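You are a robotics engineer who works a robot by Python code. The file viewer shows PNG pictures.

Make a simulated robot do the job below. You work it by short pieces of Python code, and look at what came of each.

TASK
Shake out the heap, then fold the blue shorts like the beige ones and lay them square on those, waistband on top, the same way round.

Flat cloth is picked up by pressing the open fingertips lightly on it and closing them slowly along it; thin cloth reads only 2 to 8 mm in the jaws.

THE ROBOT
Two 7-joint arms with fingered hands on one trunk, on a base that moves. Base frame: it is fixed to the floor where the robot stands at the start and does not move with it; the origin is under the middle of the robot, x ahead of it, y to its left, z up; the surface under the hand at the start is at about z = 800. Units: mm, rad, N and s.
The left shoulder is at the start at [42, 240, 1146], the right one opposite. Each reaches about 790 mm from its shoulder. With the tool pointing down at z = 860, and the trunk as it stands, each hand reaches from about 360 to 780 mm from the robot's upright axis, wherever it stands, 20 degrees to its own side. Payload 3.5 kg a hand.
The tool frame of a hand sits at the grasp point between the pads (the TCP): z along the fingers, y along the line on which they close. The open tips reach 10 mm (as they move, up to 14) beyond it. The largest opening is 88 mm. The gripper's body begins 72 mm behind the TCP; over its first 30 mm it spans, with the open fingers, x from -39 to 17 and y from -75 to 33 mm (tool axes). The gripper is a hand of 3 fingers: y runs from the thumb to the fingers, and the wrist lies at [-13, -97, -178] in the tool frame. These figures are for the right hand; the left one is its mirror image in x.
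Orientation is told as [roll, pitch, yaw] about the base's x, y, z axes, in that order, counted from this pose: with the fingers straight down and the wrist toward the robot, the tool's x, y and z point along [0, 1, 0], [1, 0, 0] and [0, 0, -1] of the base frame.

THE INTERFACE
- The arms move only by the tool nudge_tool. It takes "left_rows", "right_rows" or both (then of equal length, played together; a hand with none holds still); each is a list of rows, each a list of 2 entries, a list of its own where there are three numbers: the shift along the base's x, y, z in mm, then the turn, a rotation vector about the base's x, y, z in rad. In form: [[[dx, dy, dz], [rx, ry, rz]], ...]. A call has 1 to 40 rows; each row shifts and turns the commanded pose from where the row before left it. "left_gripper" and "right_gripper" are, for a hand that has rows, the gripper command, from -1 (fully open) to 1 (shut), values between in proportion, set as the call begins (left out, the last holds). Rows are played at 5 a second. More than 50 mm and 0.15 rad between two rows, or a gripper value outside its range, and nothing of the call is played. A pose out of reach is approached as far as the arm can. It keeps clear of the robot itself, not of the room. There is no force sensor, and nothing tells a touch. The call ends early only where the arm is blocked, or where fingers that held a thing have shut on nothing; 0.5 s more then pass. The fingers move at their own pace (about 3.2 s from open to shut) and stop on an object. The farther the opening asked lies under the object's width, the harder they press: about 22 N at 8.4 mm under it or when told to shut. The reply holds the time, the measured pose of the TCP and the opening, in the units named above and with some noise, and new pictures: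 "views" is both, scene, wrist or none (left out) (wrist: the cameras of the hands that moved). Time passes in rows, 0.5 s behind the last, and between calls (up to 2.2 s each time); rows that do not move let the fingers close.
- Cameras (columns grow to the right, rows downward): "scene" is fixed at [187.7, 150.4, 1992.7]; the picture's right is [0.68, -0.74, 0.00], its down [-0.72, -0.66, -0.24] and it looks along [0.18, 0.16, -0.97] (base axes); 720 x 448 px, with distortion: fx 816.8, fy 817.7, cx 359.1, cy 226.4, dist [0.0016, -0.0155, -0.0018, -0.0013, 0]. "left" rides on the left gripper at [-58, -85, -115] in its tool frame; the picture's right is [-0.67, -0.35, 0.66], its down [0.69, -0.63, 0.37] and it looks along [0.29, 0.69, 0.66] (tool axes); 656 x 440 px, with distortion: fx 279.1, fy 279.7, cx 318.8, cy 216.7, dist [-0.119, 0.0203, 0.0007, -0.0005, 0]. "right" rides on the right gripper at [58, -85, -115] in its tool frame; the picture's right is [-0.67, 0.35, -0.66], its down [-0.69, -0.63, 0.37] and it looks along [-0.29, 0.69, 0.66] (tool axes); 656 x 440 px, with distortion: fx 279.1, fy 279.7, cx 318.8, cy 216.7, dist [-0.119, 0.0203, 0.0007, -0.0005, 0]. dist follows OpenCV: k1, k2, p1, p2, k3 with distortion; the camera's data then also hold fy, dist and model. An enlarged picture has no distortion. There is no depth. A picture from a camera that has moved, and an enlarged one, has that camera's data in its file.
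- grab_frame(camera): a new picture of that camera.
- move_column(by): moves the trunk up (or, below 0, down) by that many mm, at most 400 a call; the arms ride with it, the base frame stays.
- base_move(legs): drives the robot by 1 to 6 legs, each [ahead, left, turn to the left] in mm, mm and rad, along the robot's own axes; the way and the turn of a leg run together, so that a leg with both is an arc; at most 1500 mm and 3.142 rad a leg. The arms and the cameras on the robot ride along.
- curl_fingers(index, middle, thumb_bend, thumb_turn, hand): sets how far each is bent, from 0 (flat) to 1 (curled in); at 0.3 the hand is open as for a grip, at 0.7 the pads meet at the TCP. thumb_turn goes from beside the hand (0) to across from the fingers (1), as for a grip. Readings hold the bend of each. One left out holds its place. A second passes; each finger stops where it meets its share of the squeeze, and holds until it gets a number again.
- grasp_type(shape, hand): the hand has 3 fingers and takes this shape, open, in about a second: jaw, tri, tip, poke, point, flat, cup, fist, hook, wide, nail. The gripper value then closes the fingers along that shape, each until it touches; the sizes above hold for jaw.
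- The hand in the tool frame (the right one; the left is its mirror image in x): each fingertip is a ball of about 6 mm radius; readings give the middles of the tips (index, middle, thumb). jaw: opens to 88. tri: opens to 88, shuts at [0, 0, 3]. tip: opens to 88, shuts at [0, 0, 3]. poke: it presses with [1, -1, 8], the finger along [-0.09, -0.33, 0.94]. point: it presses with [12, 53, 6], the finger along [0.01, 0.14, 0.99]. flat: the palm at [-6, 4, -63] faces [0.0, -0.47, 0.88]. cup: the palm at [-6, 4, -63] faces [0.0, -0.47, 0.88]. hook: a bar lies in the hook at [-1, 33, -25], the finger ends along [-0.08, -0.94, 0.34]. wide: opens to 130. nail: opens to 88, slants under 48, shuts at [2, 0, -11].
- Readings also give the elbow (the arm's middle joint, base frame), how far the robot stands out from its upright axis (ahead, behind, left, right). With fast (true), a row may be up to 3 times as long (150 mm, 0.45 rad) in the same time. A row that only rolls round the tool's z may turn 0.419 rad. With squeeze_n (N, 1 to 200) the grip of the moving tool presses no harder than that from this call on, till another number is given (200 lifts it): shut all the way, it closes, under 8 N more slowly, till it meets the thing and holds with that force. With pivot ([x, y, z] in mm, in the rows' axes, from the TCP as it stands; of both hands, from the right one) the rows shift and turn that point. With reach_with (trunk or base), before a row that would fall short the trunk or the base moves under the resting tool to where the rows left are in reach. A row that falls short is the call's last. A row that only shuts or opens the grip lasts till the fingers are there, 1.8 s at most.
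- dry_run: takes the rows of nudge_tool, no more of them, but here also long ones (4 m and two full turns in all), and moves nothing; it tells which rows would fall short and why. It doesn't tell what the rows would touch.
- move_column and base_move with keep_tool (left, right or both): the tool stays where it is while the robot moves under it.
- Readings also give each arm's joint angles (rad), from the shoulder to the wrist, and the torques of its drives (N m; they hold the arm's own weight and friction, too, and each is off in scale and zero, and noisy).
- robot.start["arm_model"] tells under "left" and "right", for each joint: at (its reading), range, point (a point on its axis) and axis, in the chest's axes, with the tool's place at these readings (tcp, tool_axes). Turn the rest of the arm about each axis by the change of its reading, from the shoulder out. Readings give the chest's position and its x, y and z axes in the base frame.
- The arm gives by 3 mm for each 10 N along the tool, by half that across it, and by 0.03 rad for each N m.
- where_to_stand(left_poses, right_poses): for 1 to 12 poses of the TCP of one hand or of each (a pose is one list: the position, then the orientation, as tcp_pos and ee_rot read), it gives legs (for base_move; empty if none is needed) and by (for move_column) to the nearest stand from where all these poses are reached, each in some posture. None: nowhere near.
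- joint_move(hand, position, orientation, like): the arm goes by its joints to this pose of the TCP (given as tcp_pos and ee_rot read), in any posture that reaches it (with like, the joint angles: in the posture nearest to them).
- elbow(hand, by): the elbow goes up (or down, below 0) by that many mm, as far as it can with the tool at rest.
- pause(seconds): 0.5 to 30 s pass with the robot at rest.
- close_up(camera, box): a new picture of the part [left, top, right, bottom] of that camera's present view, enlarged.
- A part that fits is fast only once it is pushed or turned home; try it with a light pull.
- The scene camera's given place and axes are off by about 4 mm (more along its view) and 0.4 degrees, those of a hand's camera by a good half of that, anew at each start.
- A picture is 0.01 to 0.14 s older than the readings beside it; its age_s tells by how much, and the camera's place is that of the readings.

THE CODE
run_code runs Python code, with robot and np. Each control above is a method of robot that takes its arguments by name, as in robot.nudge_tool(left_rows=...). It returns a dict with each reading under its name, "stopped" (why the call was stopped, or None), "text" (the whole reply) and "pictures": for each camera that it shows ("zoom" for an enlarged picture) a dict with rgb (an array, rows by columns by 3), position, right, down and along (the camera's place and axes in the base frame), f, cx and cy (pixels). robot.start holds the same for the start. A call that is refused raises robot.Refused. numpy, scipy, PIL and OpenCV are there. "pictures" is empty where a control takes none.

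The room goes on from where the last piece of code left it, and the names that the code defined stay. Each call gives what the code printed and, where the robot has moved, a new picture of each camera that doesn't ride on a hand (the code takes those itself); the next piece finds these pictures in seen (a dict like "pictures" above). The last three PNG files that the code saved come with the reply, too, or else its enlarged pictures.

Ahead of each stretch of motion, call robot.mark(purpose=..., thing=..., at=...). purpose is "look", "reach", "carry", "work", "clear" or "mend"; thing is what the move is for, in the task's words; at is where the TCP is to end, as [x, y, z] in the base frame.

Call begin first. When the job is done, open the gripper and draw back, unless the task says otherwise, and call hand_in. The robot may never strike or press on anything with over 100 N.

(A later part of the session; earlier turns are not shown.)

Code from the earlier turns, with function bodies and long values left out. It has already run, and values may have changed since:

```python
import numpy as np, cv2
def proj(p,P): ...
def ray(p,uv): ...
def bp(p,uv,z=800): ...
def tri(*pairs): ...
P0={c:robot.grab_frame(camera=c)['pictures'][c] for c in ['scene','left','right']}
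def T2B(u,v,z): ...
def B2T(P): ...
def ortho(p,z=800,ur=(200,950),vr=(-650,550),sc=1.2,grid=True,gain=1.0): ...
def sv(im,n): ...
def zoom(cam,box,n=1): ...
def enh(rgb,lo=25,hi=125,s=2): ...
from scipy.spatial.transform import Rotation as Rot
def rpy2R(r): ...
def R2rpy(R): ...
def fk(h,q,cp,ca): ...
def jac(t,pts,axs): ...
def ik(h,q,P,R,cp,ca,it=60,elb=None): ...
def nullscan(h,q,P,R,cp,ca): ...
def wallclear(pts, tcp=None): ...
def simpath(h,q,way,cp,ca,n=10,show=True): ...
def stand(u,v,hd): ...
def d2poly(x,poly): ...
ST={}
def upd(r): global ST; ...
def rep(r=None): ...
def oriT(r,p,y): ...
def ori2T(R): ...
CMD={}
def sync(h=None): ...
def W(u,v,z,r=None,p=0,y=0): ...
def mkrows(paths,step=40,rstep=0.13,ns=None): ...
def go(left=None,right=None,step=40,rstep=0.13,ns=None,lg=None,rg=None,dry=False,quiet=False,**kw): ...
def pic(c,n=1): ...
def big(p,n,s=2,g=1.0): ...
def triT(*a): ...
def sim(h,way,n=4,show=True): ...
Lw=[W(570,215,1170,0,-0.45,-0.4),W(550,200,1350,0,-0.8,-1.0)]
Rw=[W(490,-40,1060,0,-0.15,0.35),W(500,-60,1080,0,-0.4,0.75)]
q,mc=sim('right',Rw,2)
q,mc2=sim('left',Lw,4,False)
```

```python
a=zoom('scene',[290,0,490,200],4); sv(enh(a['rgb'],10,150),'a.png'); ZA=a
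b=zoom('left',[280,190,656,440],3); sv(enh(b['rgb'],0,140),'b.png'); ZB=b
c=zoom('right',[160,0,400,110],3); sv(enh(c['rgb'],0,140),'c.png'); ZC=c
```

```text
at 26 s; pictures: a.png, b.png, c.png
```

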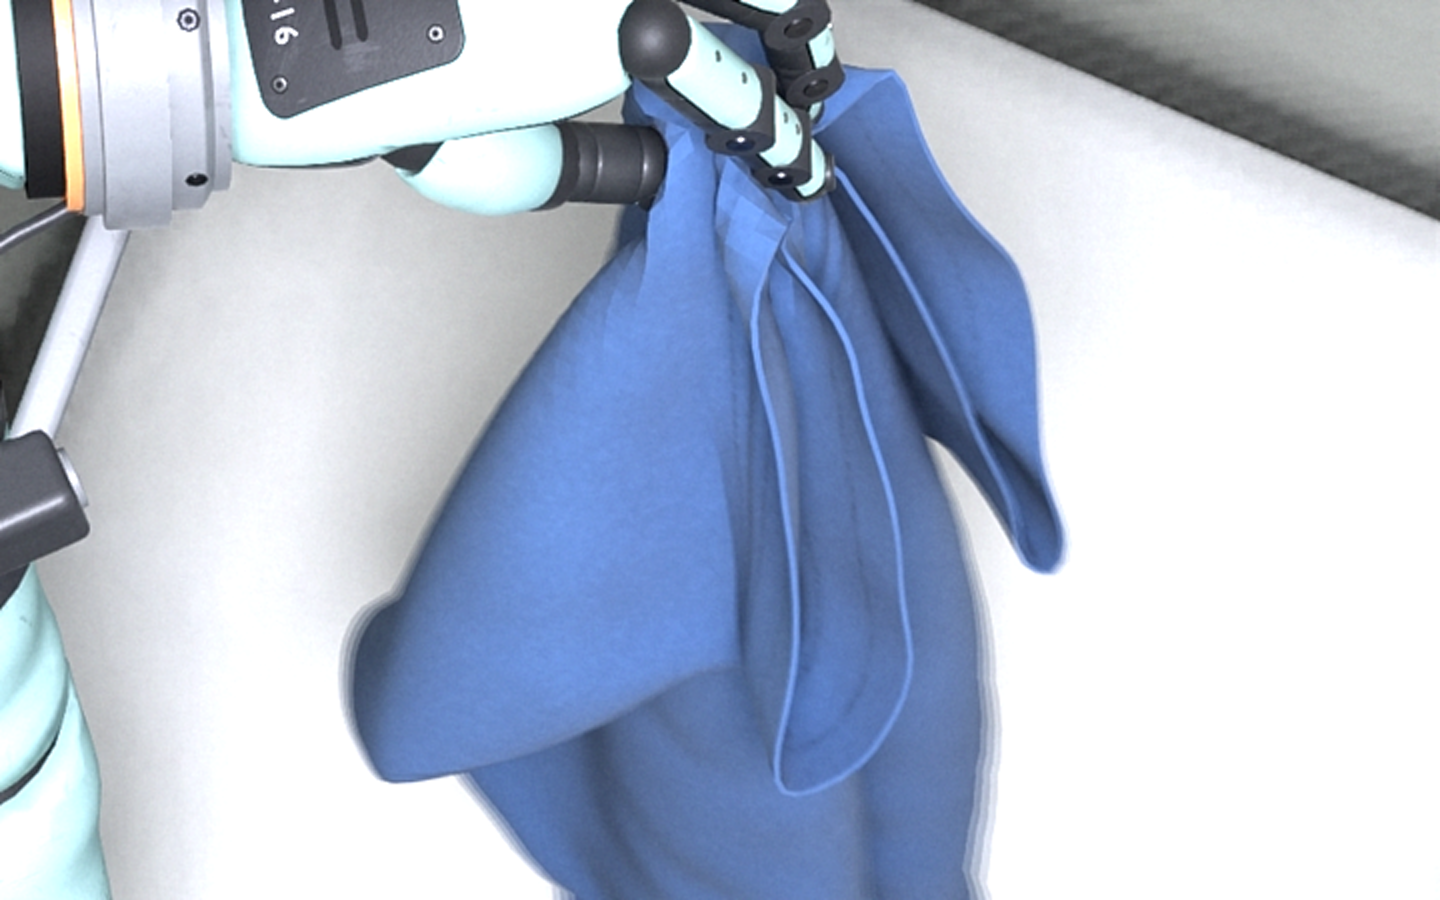

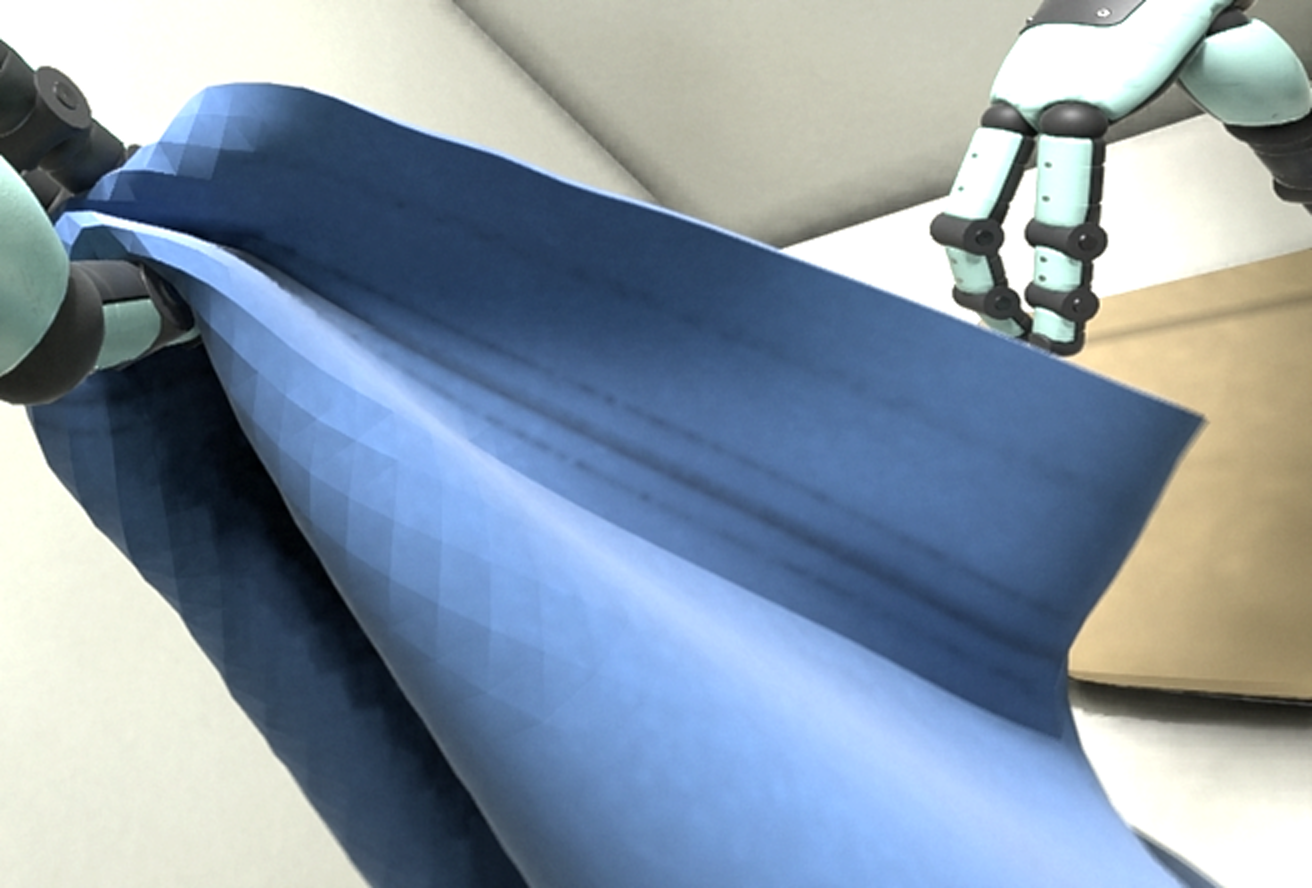

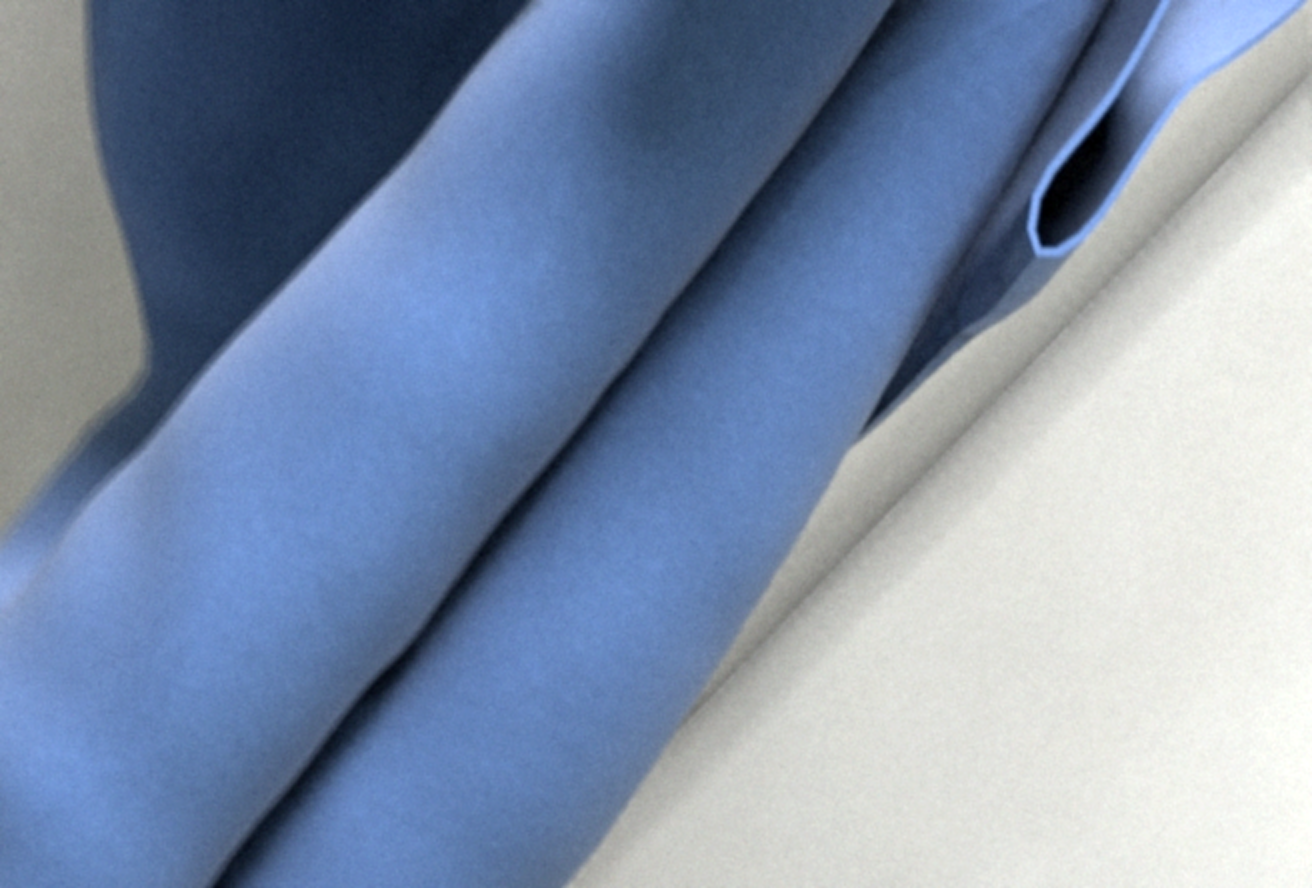

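```python
a=zoom('scene',[385,105,485,185],4); sv(enh(a['rgb'],20,150),'a.png'); ZA2=a
b=zoom('left',[550,265,656,425],4); sv(enh(b['rgb'],0,110),'b.png'); ZB2=b
c=zoom('right',[310,0,385,55],4); sv(enh(c['rgb'],0,130),'c.png'); ZC2=c
print('loop1',triT((ZA,(785/2,790/2)),(ZB,(1203/2,418/2))))
print('loop2',triT((ZA,(1050/2,570/2)),(ZC,(1045/2,250/2))))
print(robot.grab_frame(camera='scene')['time_s'] if 'time_s' in robot.grab_frame(camera='scene') else '')
```

```text
loop1 (array([ 461.4,  152.2, 1234.2]), [2.9, 2.9])
loop2 (array([ 546.9,  119.9, 1198. ]), [4.0, 4.0])
at 29 s; pictures: a.png, b.png, c.png
```

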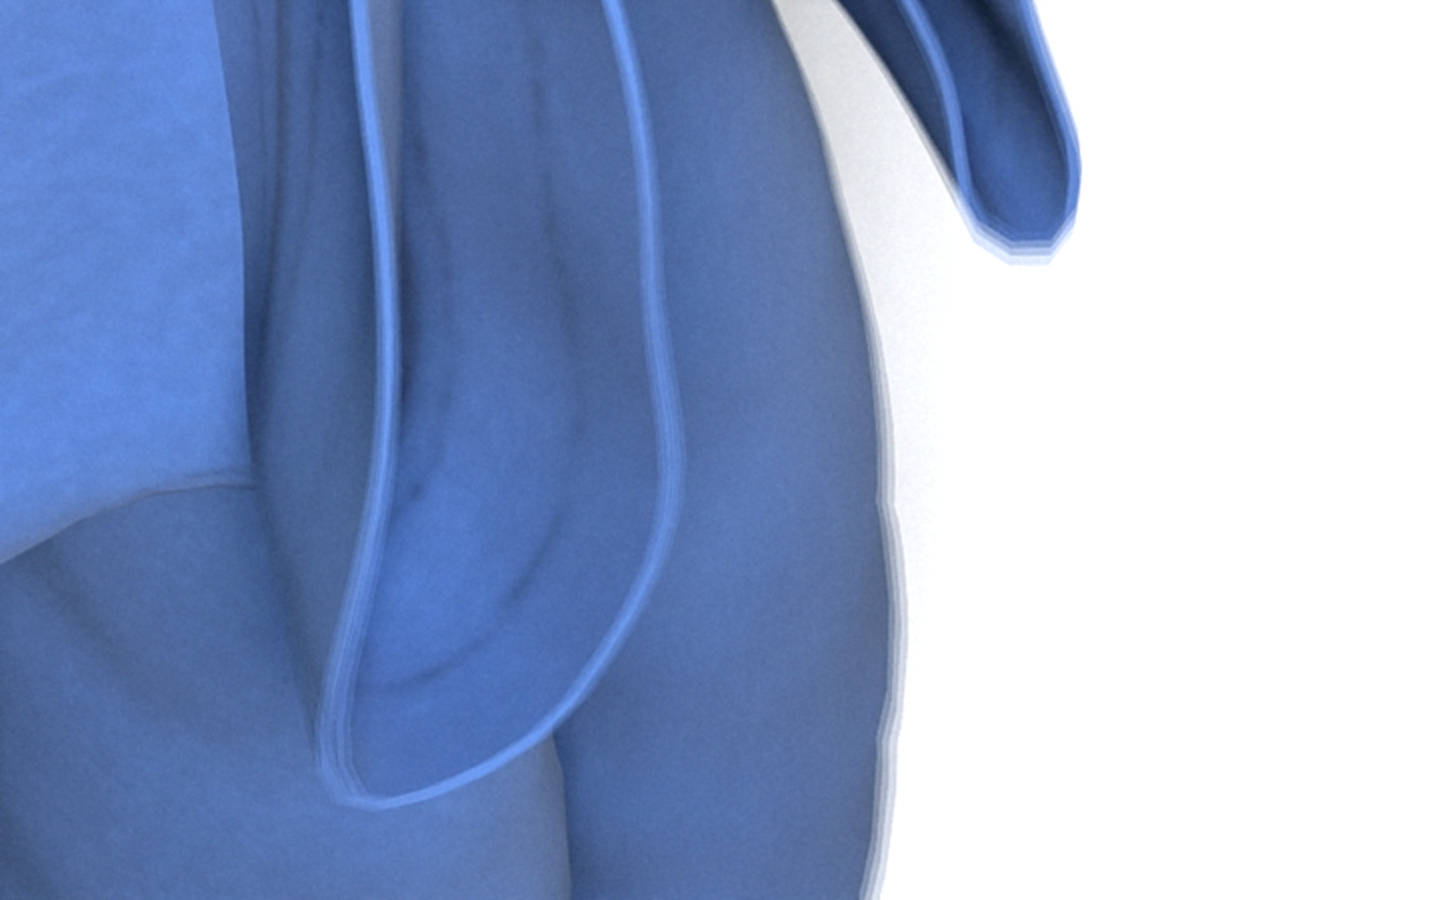

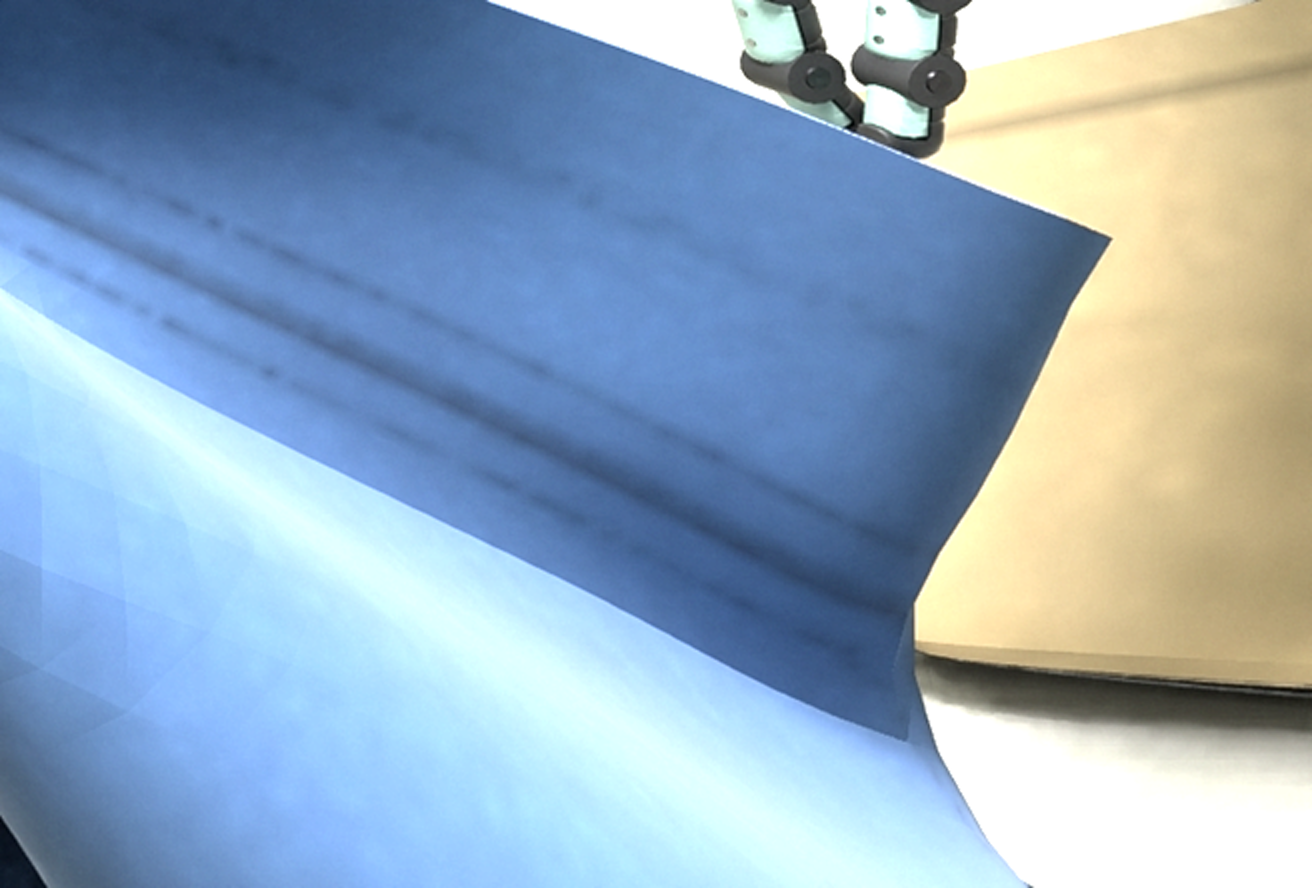

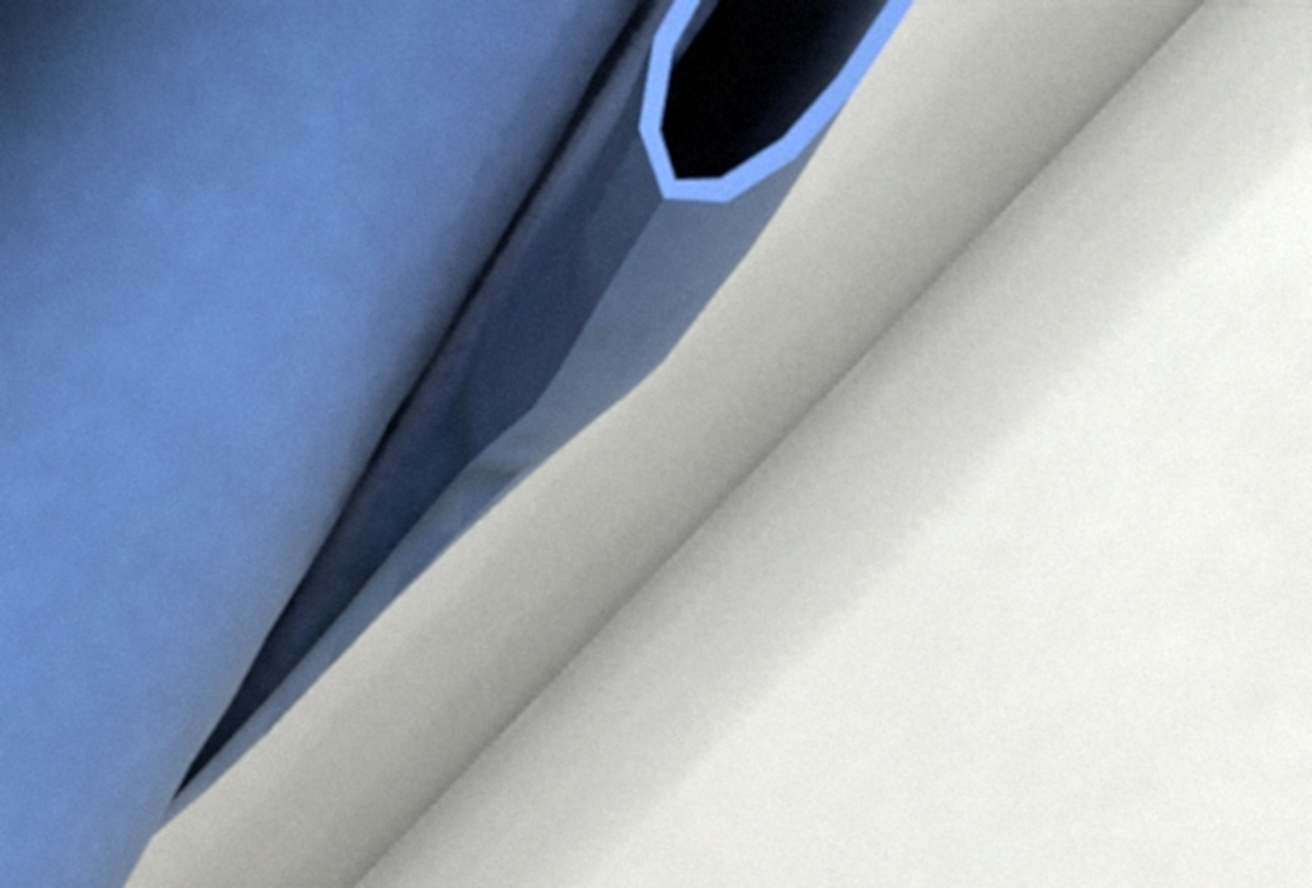

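```python
print('l1 lower seam',triT((ZA2,(250/2,485/2)),(ZB2,(912/2,610/2))))
print('l1 tip',triT((ZA2,(350/2,795/2)),(ZB2,(1110/2,238/2))))
print('l2 tip',triT((ZA2,(1030/2,250/2)),(ZC2,(690/2,195/2))))
# epipolar curves of right-camera points of loop 2 drawn in the scene zoom
ZA=zoom('scene',[340,0,490,150],1); im=enh(ZA['rgb'],10,150)
ZC=zoom('right',[300,0,400,70],1); 
for uv,col in [((690,195),(255,0,0)),((495,470),(0,255,0)),((900,0),(255,255,0)),((680,0),(255,0,255))]:
    d=ray(ZC2,np.array(uv)/2)
    for t in range(200,420,10):
        X=ZC2['position']+d*t; q=proj(ZA,X)*2
        cv2.circle(im,(int(q[0]),int(q[1])),3,col,-1)
        if t%40==0: cv2.putText(im,str(t),(int(q[0]),int(q[1])),0,0.5,col,1)
    print(uv,[np.round(B2T(ZC2['position']+d*t)).tolist() for t in (240,280,320)])
sv(im,'a.png')
Rpre=[W(540,0,1205,1.45,0,0)]
q,mc=sim('right',Rpre,6)
last=None
for k,q,pts in nullscan('right',q,*Rpre[0],ST['chest position'],ST['chest axes'])[::3]:
    if last is not None and np.allclose(last,q,atol=1e-2): continue
    last=q; print('  ',k,np.round(q,2),np.round(B2T(pts[3])),round(wallclear(pts)))
```

```text
l1 lower seam (array([ 487.6,  175.9, 1220. ]), [3.3, 3.3])
l1 tip (array([ 460.1,  153.9, 1237.7]), [3.7, 3.7])
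l2 tip (array([ 544.9,  120.7, 1199.9]), [3.3, 3.3])
(690, 195) [[518.0, 83.0, 1193.0], [543.0, 114.0, 1200.0], [568.0, 144.0, 1206.0]]
(495, 470) [[521.0, 83.0, 1179.0], [546.0, 114.0, 1183.0], [572.0, 144.0, 1187.0]]
(900, 0) [[518.0, 80.0, 1205.0], [542.0, 111.0, 1214.0], [567.0, 141.0, 1222.0]]
(680, 0) [[513.0, 86.0, 1197.0], [537.0, 117.0, 1205.0], [561.0, 149.0, 1212.0]]
   [ 504.  -52. 1103.] elb [ 300. -446. 1288.] clr 114 e 0.0 [ 2.03  1.13 -1.68  2.09 -2.42  0.54 -1.79]
   [ 511.  -42. 1123.] elb [ 304. -452. 1272.] clr 108 e 0.0 [ 1.95  1.14 -1.59  2.04 -2.34  0.46 -1.65]
   [ 518.  -31. 1144.] elb [ 310. -455. 1252.] clr 105 e 0.0 [ 1.85  1.13 -1.47  1.99 -2.31  0.42 -1.48]
   [ 526.  -21. 1164.] elb [ 318. -456. 1225.] clr 104 e 0.0 [ 1.72  1.09 -1.32  1.96 -2.35  0.42 -1.29]
   [ 533.  -10. 1185.] elb [ 328. -451. 1192.] clr 109 e 0.0 [ 1.59  1.03 -1.15  1.94 -2.45  0.46 -1.08]
   [ 540.    0. 1205.] elb [ 338. -439. 1156.] clr 121 e 0.0 [ 1.47  0.93 -0.98  1.92 -2.57  0.55 -0.89]
   -40 [ 1.02  0.04 -0.03  1.9  -2.86  1.49 -2.23] [ 314. -249.  967.] 297
   -16 [ 1.03  0.19 -0.14  1.9  -2.75  1.35 -2.06] [ 324. -289.  977.] 271
   -13 [ 1.07  0.36 -0.28  1.9  -2.64  1.19 -1.85] [ 333. -333.  998.] 227
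   -10 [ 1.12  0.53 -0.42  1.9  -2.56  1.02 -1.65] [ 339. -371. 1028.] 189
   -7 [ 1.21  0.68 -0.58  1.91 -2.5   0.86 -1.43] [ 342. -402. 1065.] 158
   -4 [ 1.31  0.81 -0.75  1.91 -2.5   0.71 -1.21] [ 342. -424. 1105.] 136
   -1 [ 1.43  0.91 -0.92  1.92 -2.54  0.58 -0.97] [ 339. -437. 1144.] 123
   3 [ 1.59  0.99 -1.14  1.93 -2.68  0.46 -0.64] [ 334. -443. 1188.] 117
   6 [ 1.7   1.03 -1.29  1.93 -2.84  0.41 -0.38] [ 330. -442. 1215.] 118
   9 [ 1.71  1.03 -1.31  1.93 -2.86  0.4  -0.34] [ 329. -442. 1218.] 118
at 29 s; pictures: a.png
```

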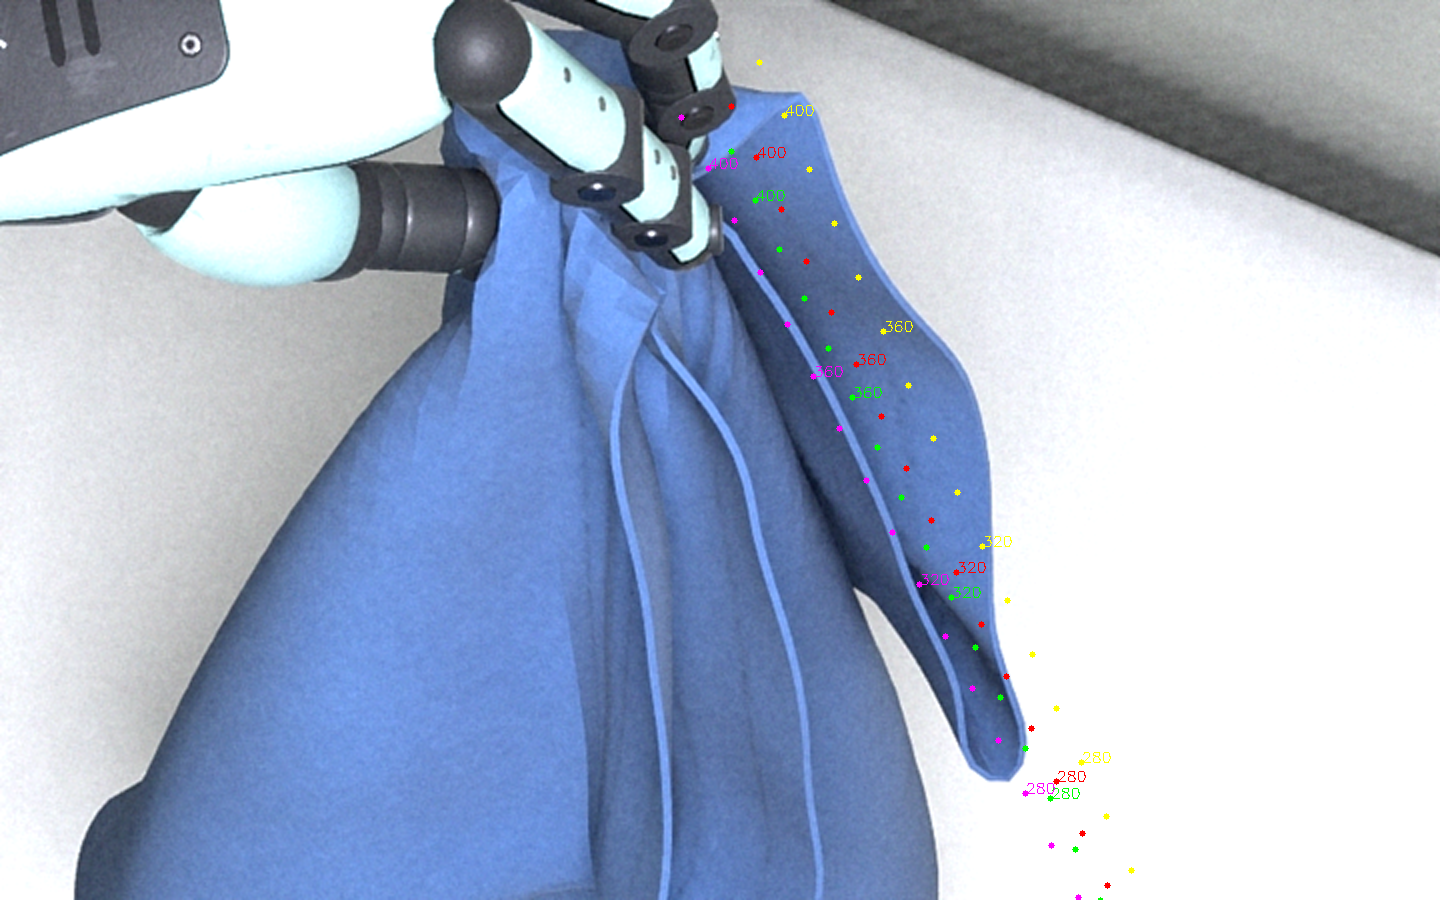

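```python
Rpre=[W(500,-20,1160,0.7,-0.2,0.1),W(492,50,1238,1.22,0,-0.7)]
q,mc=sim('right',Rpre,4)
r=go(right=Rpre,dry=True)
```

```text
[ 497.  -52. 1102.] elb [ 300. -436. 1299.] clr 124 e 0.0 [ 2.09  1.1  -1.7   2.13 -2.46  0.67 -1.79]
   [ 498.  -41. 1121.] elb [ 302. -435. 1298.] clr 125 e 0.0 [ 2.07  1.1  -1.63  2.1  -2.39  0.71 -1.67]
   [ 499.  -31. 1141.] elb [ 305. -432. 1296.] clr 128 e 0.0 [ 2.06  1.09 -1.57  2.08 -2.35  0.76 -1.54]
   [ 500.  -20. 1160.] elb [ 308. -429. 1295.] clr 131 e 0.0 [ 2.04  1.07 -1.5   2.06 -2.31  0.81 -1.39]
   [ 498.   -3. 1180.] elb [ 317. -412. 1297.] clr 148 e 0.0 [ 2.05  1.01 -1.45  2.11 -2.57  1.04 -1.08]
   [ 496.   15. 1199.] elb [ 326. -383. 1306.] clr 177 e 0.0 [ 2.09  0.91 -1.43  2.12 -2.74  1.3  -0.86]
   [ 494.   32. 1218.] elb [ 330. -345. 1321.] clr 215 e 0.0 [ 2.17  0.79 -1.44  2.08 -2.84  1.55 -0.69]
   [ 492.   50. 1238.] elb [ 324. -300. 1342.] clr 260 e 0.0 [ 2.27  0.66 -1.47  2.   -2.86  1.76 -0.53]
15 rows: every row is in reach
at 29 s; pictures: scene
```

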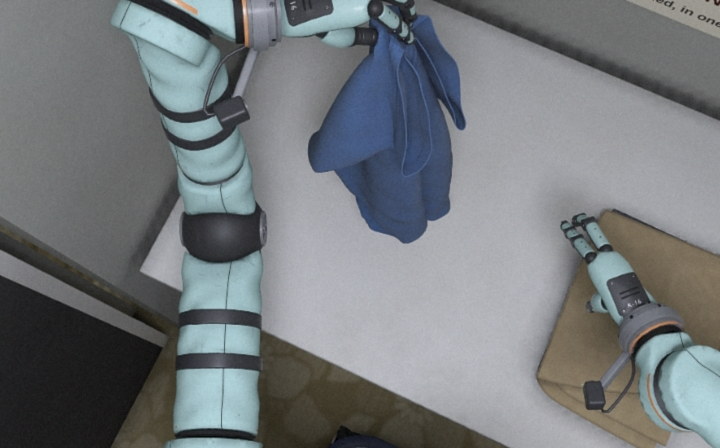

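```python
cp,ca=ST['chest position'],ST['chest axes']
for ro,ya in [(1.05,-0.55),(0.95,-0.6)]:
    R=oriT(ro,0,ya); P=T2B(558,132,1210)
    print(ro,ya,np.round(B2T(R[:,2]),2))
    q,mc=sim('right',[W(500,-20,1160,0.6,-0.2,0.1),(P-85*R[:,2],R),(P,R)],4,False); print(np.round(q,2),mc)
    last=None
    for k,q,pts in nullscan('right',q,P,R,cp,ca)[::4]:
        if last is not None and np.allclose(last,q,atol=1e-2): continue
        last=q; print('  ',k,np.round(q,2),np.round(B2T(pts[3])),round(wallclear(pts)))
```

```text
1.05 -0.55 [ 0.45  0.74 -0.5 ]
[ 2.21  0.43 -1.49  1.51 -2.61  1.36 -0.75] 127.39992143546385
   -40 [ 2.01  0.38 -1.23  1.51 -2.86  1.58 -0.99] [ 364. -239. 1258.] 296
   -4 [ 2.03  0.39 -1.25  1.51 -2.84  1.56 -0.97] [ 362. -239. 1263.] 296
   1 [ 2.26  0.43 -1.56  1.51 -2.56  1.31 -0.7 ] [ 334. -233. 1323.] 302
   5 [ 2.45  0.41 -1.8   1.51 -2.35  1.09 -0.5 ] [ 301. -216. 1363.] 314
   9 [ 2.63  0.34 -2.05  1.5  -2.15  0.85 -0.31] [ 263. -189. 1392.] 329
   13 [ 2.8   0.22 -2.28  1.5  -1.95  0.61 -0.13] [ 222. -153. 1407.] 346
   17 [ 2.94  0.06 -2.5   1.49 -1.72  0.35  0.01] [ 182. -112. 1404.] 366
   21 [ 2.97  0.02 -2.56  1.49 -1.66  0.28  0.04] [ 172. -101. 1401.] 370
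0.95 -0.6 [ 0.46  0.67 -0.58]
[ 2.28  0.39 -1.53  1.42 -2.48  1.41 -0.86] 127.39992143546385
   -40 [ 2.03  0.33 -1.18  1.42 -2.86  1.71 -1.16] [ 361. -221. 1258.] 303
   -4 [ 2.11  0.36 -1.29  1.42 -2.73  1.61 -1.05] [ 352. -222. 1281.] 303
   1 [ 2.33  0.39 -1.59  1.42 -2.42  1.35 -0.81] [ 322. -216. 1335.] 310
   5 [ 2.5   0.36 -1.83  1.42 -2.17  1.13 -0.65] [ 290. -199. 1370.] 321
   9 [ 2.67  0.29 -2.07  1.41 -1.91  0.89 -0.53] [ 252. -173. 1394.] 335
   13 [ 2.82  0.18 -2.3   1.41 -1.62  0.65 -0.46] [ 214. -140. 1404.] 351
   17 [ 2.93  0.05 -2.49  1.4  -1.28  0.45 -0.51] [ 182. -108. 1401.] 366
at 29 s; pictures: none, as the robot has not moved
```

```python
Rg=oriT(1.05,0,-0.55); Pg=T2B(558,132,1210)
robot.mark(purpose='reach',thing='waistband end of the blue shorts',at=list(Pg))
go(right=[W(500,-20,1160,0.6,-0.2,0.1),(Pg-85*Rg[:,2],Rg)],step=40,rstep=0.14,rg=-0.3)
PR=pic('right'); big(PR,'a.png',g=1.5)
ZA=zoom('scene',[340,0,540,200],1); sv(enh(ZA['rgb'],10,170),'b.png')
```

```text
left tcp [ 549.   198.4 1351.3] rot [ 0.002 -0.796 -0.702] w 0.0 elb [ 352.  316. 1144.] clr 131 q [ 1.43  0.71  0.41  1.42  2.09 -2.06  0.4 ]
right tcp [ 519.2   69.7 1253.5] rot [ 1.052 -0.002 -0.257] w 58.9 elb [ 316. -303. 1351.] clr 257 q [ 2.3   0.68 -1.46  1.8  -2.55  1.45 -0.76]
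t 32.3 base [  6. -44.] 0.297 chest [  20.  -45. 1147.]
["right joints allow a turn about the tool's z of: [4.712, -0.524]"]
at 33 s; pictures: scene, a.png, b.png
```

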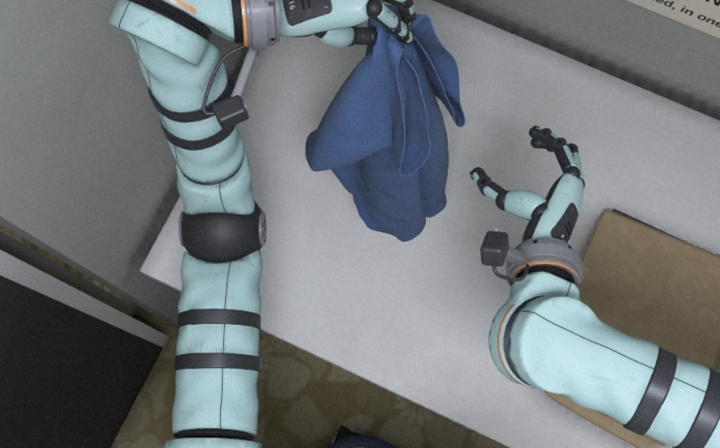

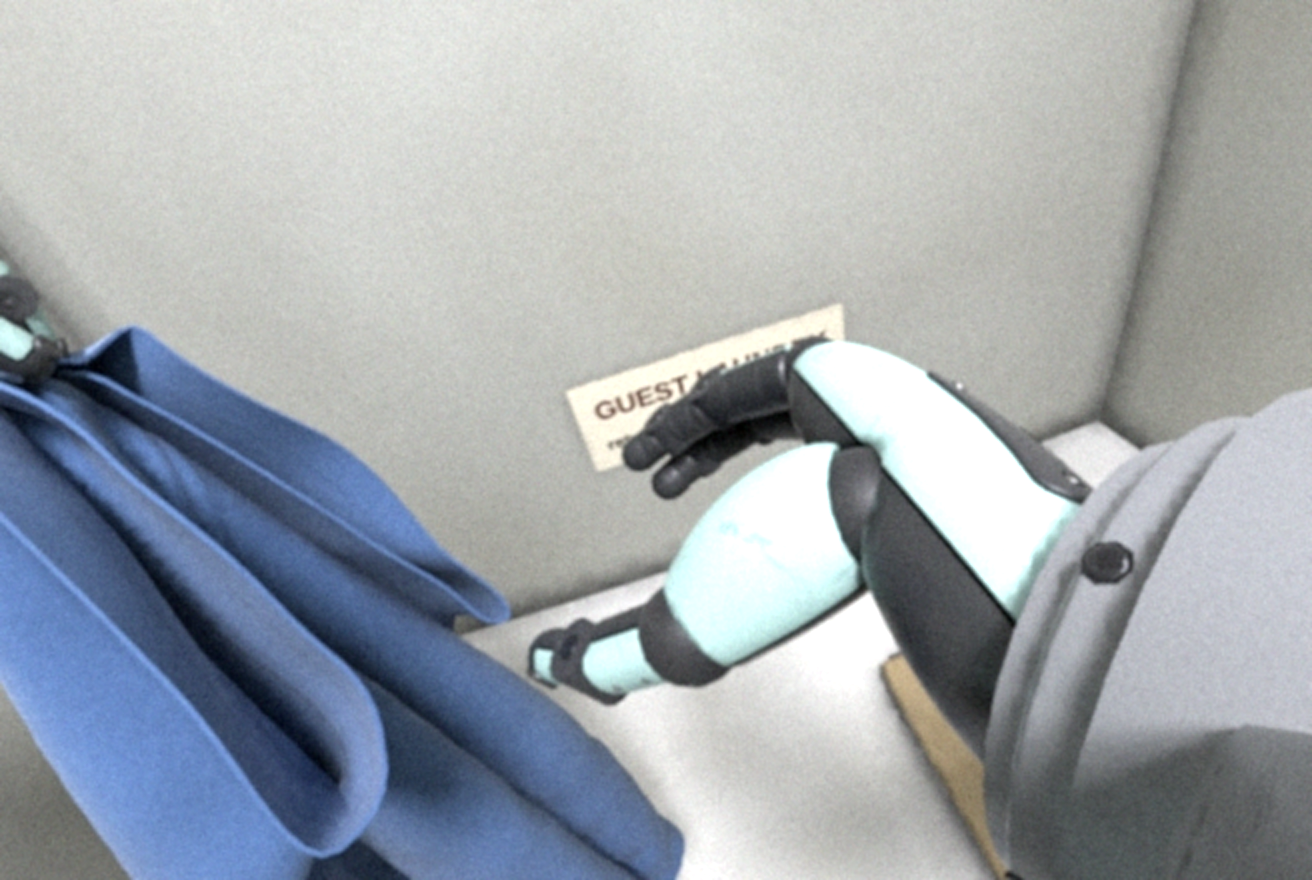

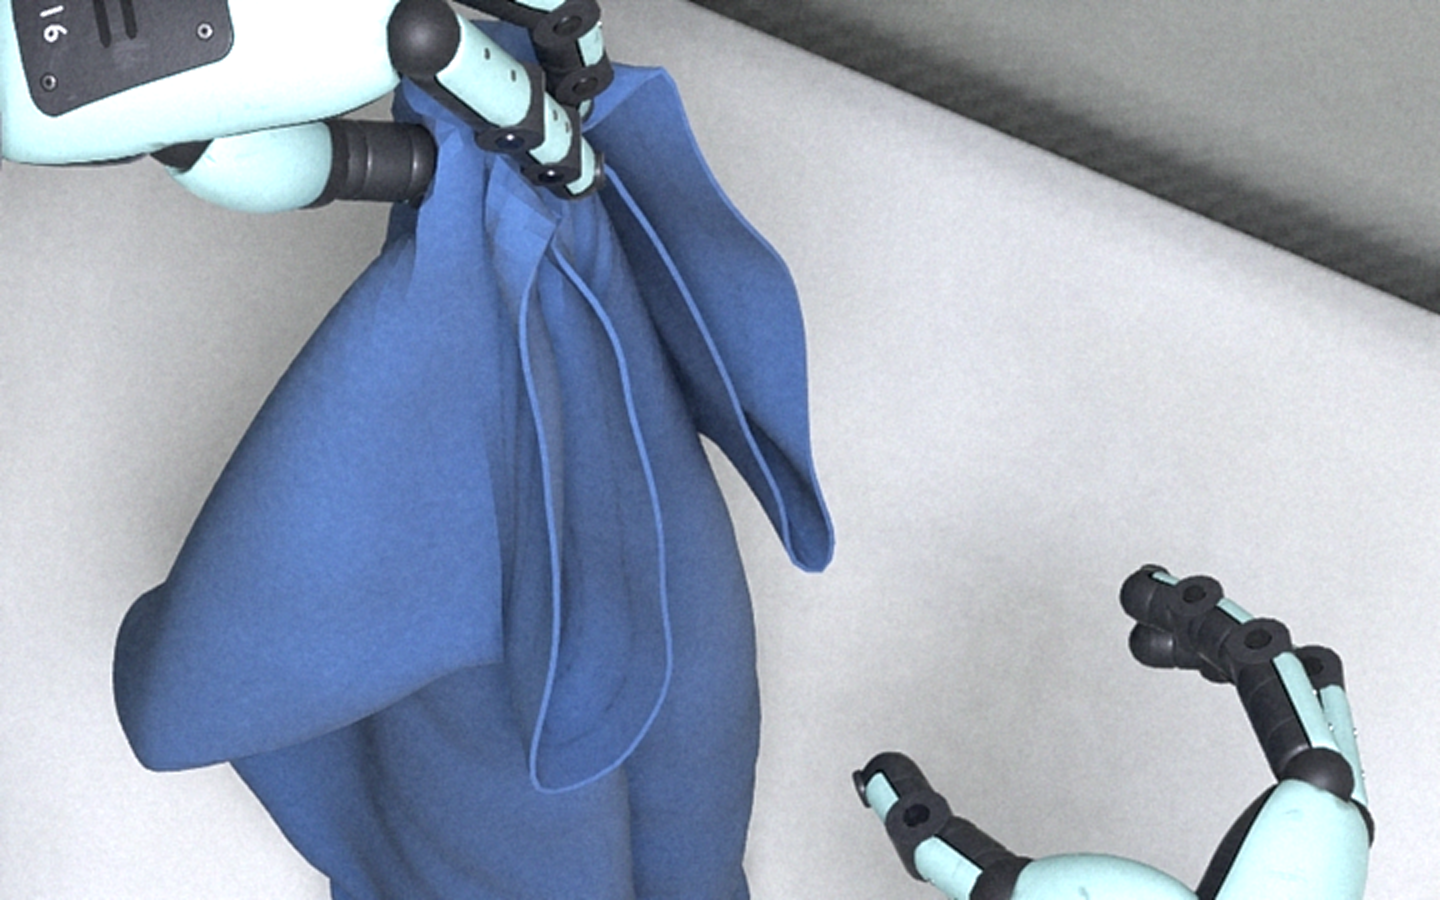

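```python
def tips(h):
    R=rpy2R(ST[h+'_ee_rot']); return np.array(ST[h+'_tcp_pos'])+np.array(ST[h+'_fingertips'])@R.T
print(np.round(proj(ZA,tips('right'))*2), np.round(proj(PR,tips('right'))*2))
ZR=zoom('right',[130,210,280,335],3); sv(enh(ZR['rgb'],0,130),'a.png')
ZR1=zoom('right',[60,310,220,440],3); sv(enh(ZR1['rgb'],0,130),'b.png')
print('l2 tip',triT((ZA,(815/2,570/2)),(PR,(503/2,617/2))), triT((ZC2,(690/2,195/2)),(PR,(503/2,617/2))))
print('l2 top kink',triT((ZA,(665/2,68/2)),(PR,(133/2,327/2))))
print('l2 mid kink',triT((ZA,(785/2,265/2)),(PR,(320/2,433/2))))
print('l1 tip',triT((ZA,(540/2,788/2)),(PR,(320/2,853/2))),triT((ZB2,(1110/2,238/2)),(PR,(320/2,853/2))))
```

```text
[[1156.  565.]
 [1171.  612.]
 [ 896.  757.]] [[636. 448.]
 [669. 473.]
 [554. 654.]]
l2 tip (array([ 539. ,  121.9, 1211.7]), [2.4, 2.4]) (array([ 550.8,  124.4, 1201.5]), [0.9, 0.9])
l2 top kink (array([ 570.2,  185.4, 1338.9]), [1.6, 1.6])
l2 mid kink (array([ 566.2,  151.9, 1288.8]), [1.5, 1.5])
l1 tip (array([ 460.2,  155.2, 1237.4]), [4.0, 4.0]) (array([ 463.7,  154. , 1239. ]), [0.1, 0.1])
at 34 s; pictures: a.png, b.png
```

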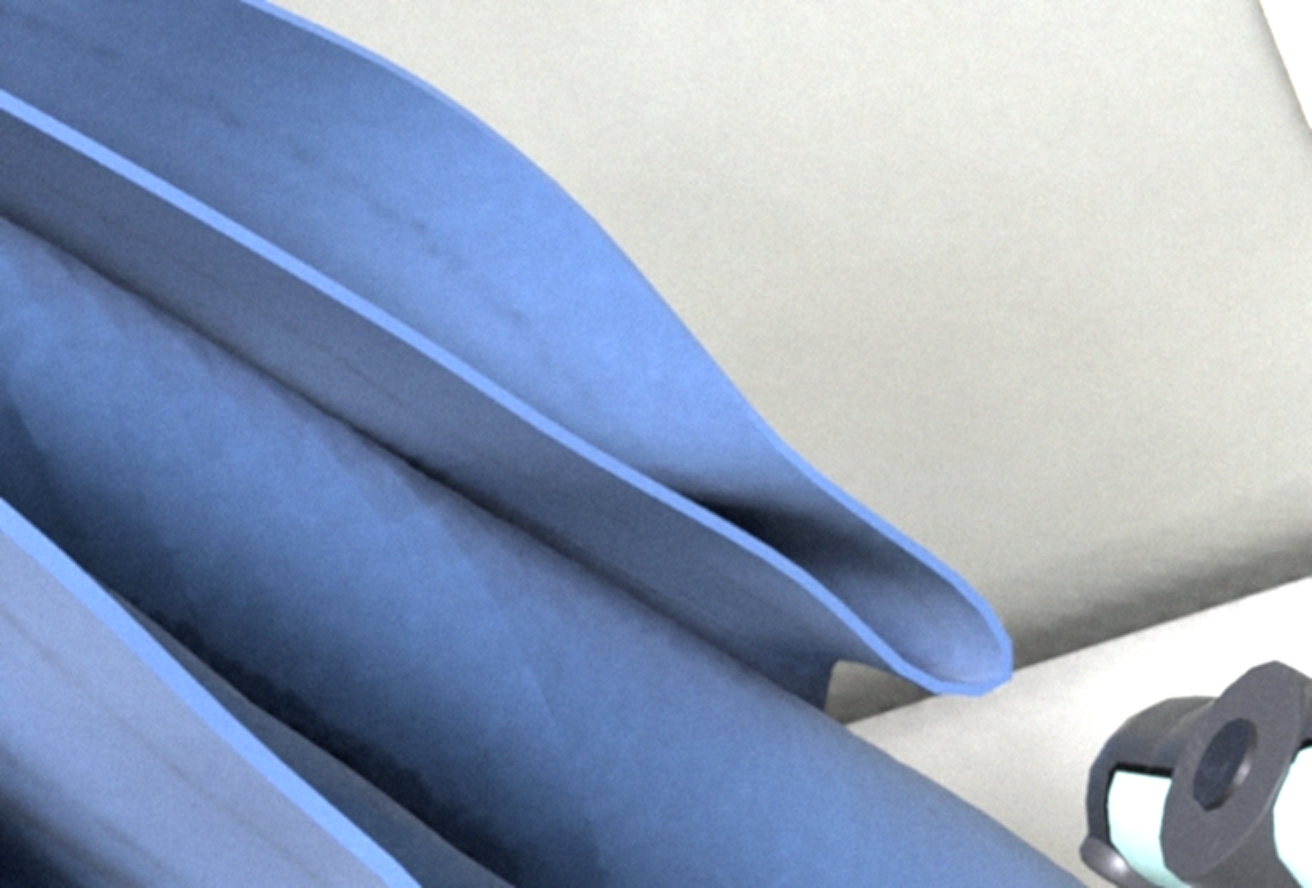

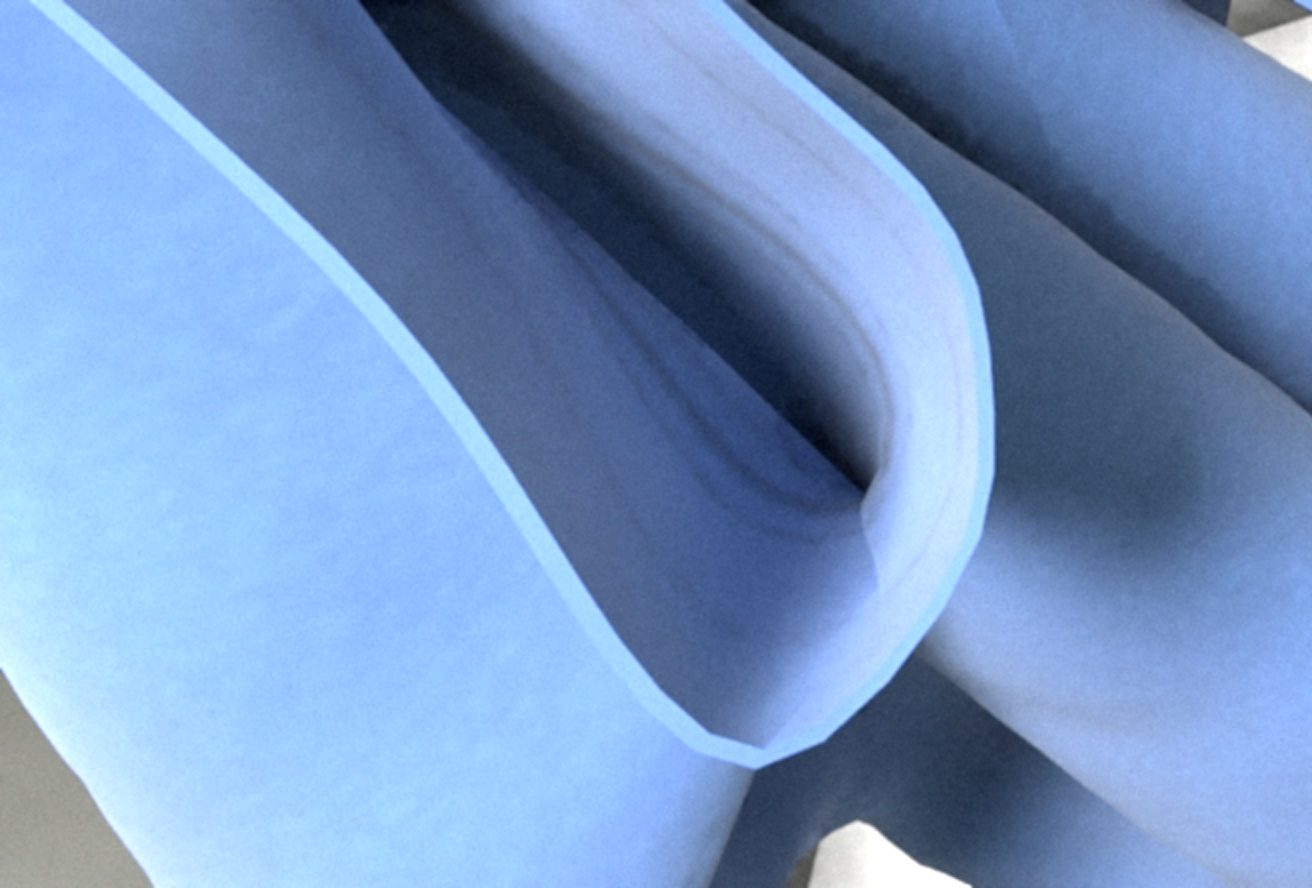

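```python
from scipy.optimize import least_squares
tr=tips('right')
OBS=[(ZA,(1143/2,595/2),tr[0]),(ZA,(1155/2,643/2),tr[1]),(ZA,(885/2,780/2),tr[2]),
     (P0['scene'],(263,225),T2B(438.2,354,808.4)),(P0['scene'],(606,209.5),T2B(673.3,-107.7,821.1)),
     (ZA,(540/2,788/2),T2B(463.7,154,1239)),(ZA,(815/2,570/2),T2B(550.8,124.4,1201.5))]
SC=np.zeros(6)
def fixs(p,x=None):
    x=SC if x is None else x
    if p.get('fixed') or np.linalg.norm(np.array(p['position'])-[187.7,150.4,1992.7])>1: return p
    Rc=Rot.from_rotvec(x[:3]).as_matrix(); q=dict(p)
    for k in ('right','down','along'): q[k]=Rc@np.array(p[k])
    q['position']=np.array(p['position'])+x[3:]; q['fixed']=True; return q
def res(x):
    o=[]
    for p,uv,X in OBS:
        q=fixs(p,x); d=ray(q,uv); e=(X-q['position']); o+=list((e-d*(e@d))/2.0)
    return np.r_[o,x[:3]/0.007,x[3:]/4]
so=least_squares(res,np.zeros(6),x_scale=[.001]*3+[1]*3); SC=so.x; print(np.round(SC,4),np.round(res(SC)[:-6].reshape(-1,3)*2,1))
print('lower seam at fold',triT((ZR,(835/2,662/2)),(ZC2,(495/2,470/2))),triT((ZR,(835/2,662/2)),(fixs(ZA),(700/2,433/2))))
print('tip',triT((ZR,(985/2,688/2)),(ZC2,(690/2,195/2)),(fixs(ZA),(815/2,570/2))))
_pic=pic; _zoom=zoom
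def pic(c,n=1): return fixs(_pic(c,n))
def zoom(c,b,n=1): return fixs(_zoom(c,b,n))
```

```text
[ 6.1000e-03 -1.4000e-03 -7.5000e-03  3.1211e+00 -1.1091e+00  4.7686e+00] [[ 0.   0.7  0.1]
 [ 0.8  0.4  0.4]
 [-1.  -0.5 -0.4]
 [-1.5  3.   0.6]
 [-0.3 -2.  -0. ]
 [ 1.5 -2.2  0. ]
 [ 1.3  0.4  0.6]]
lower seam at fold (array([ 574.1,  152.9, 1186.6]), [3.7, 3.7]) (array([ 582.9,  163.9, 1171.8]), [1.4, 1.4])
tip (array([ 549.2,  125.2, 1201.1]), [3.4, 2.7, 0.8])
at 34 s; pictures: none, as the robot has not moved
```

```python
def drawtips(p,h,P,R,w,img=None,s=2):
    im=enh(p['rgb'],0,150,s) if img is None else img
    sg=1 if h=='right' else -1
    for loc,col in [([5*sg,w/2+6,3],(255,0,0)),([-9*sg,w/2+6,3],(255,128,0)),([0,-w/2-6,3],(0,255,0)),([0,0,3],(255,255,0))]:
        X=P+R@np.array(loc); q=proj(p,X)*s; rad=int(6*p['f']*s/np.linalg.norm(X-p['position']))
        cv2.circle(im,(int(q[0]),int(q[1])),rad,col,2)
    return im
Pg=T2B(561,138,1205)
sv(drawtips(fixs(ZA),'right',Pg,Rg,44),'a.png'); sv(drawtips(ZC2,'right',Pg,Rg,44),'b.png'); sv(drawtips(ZR,'right',Pg,Rg,44),'c.png')
```

```text
at 34 s; pictures: a.png, b.png, c.png
```

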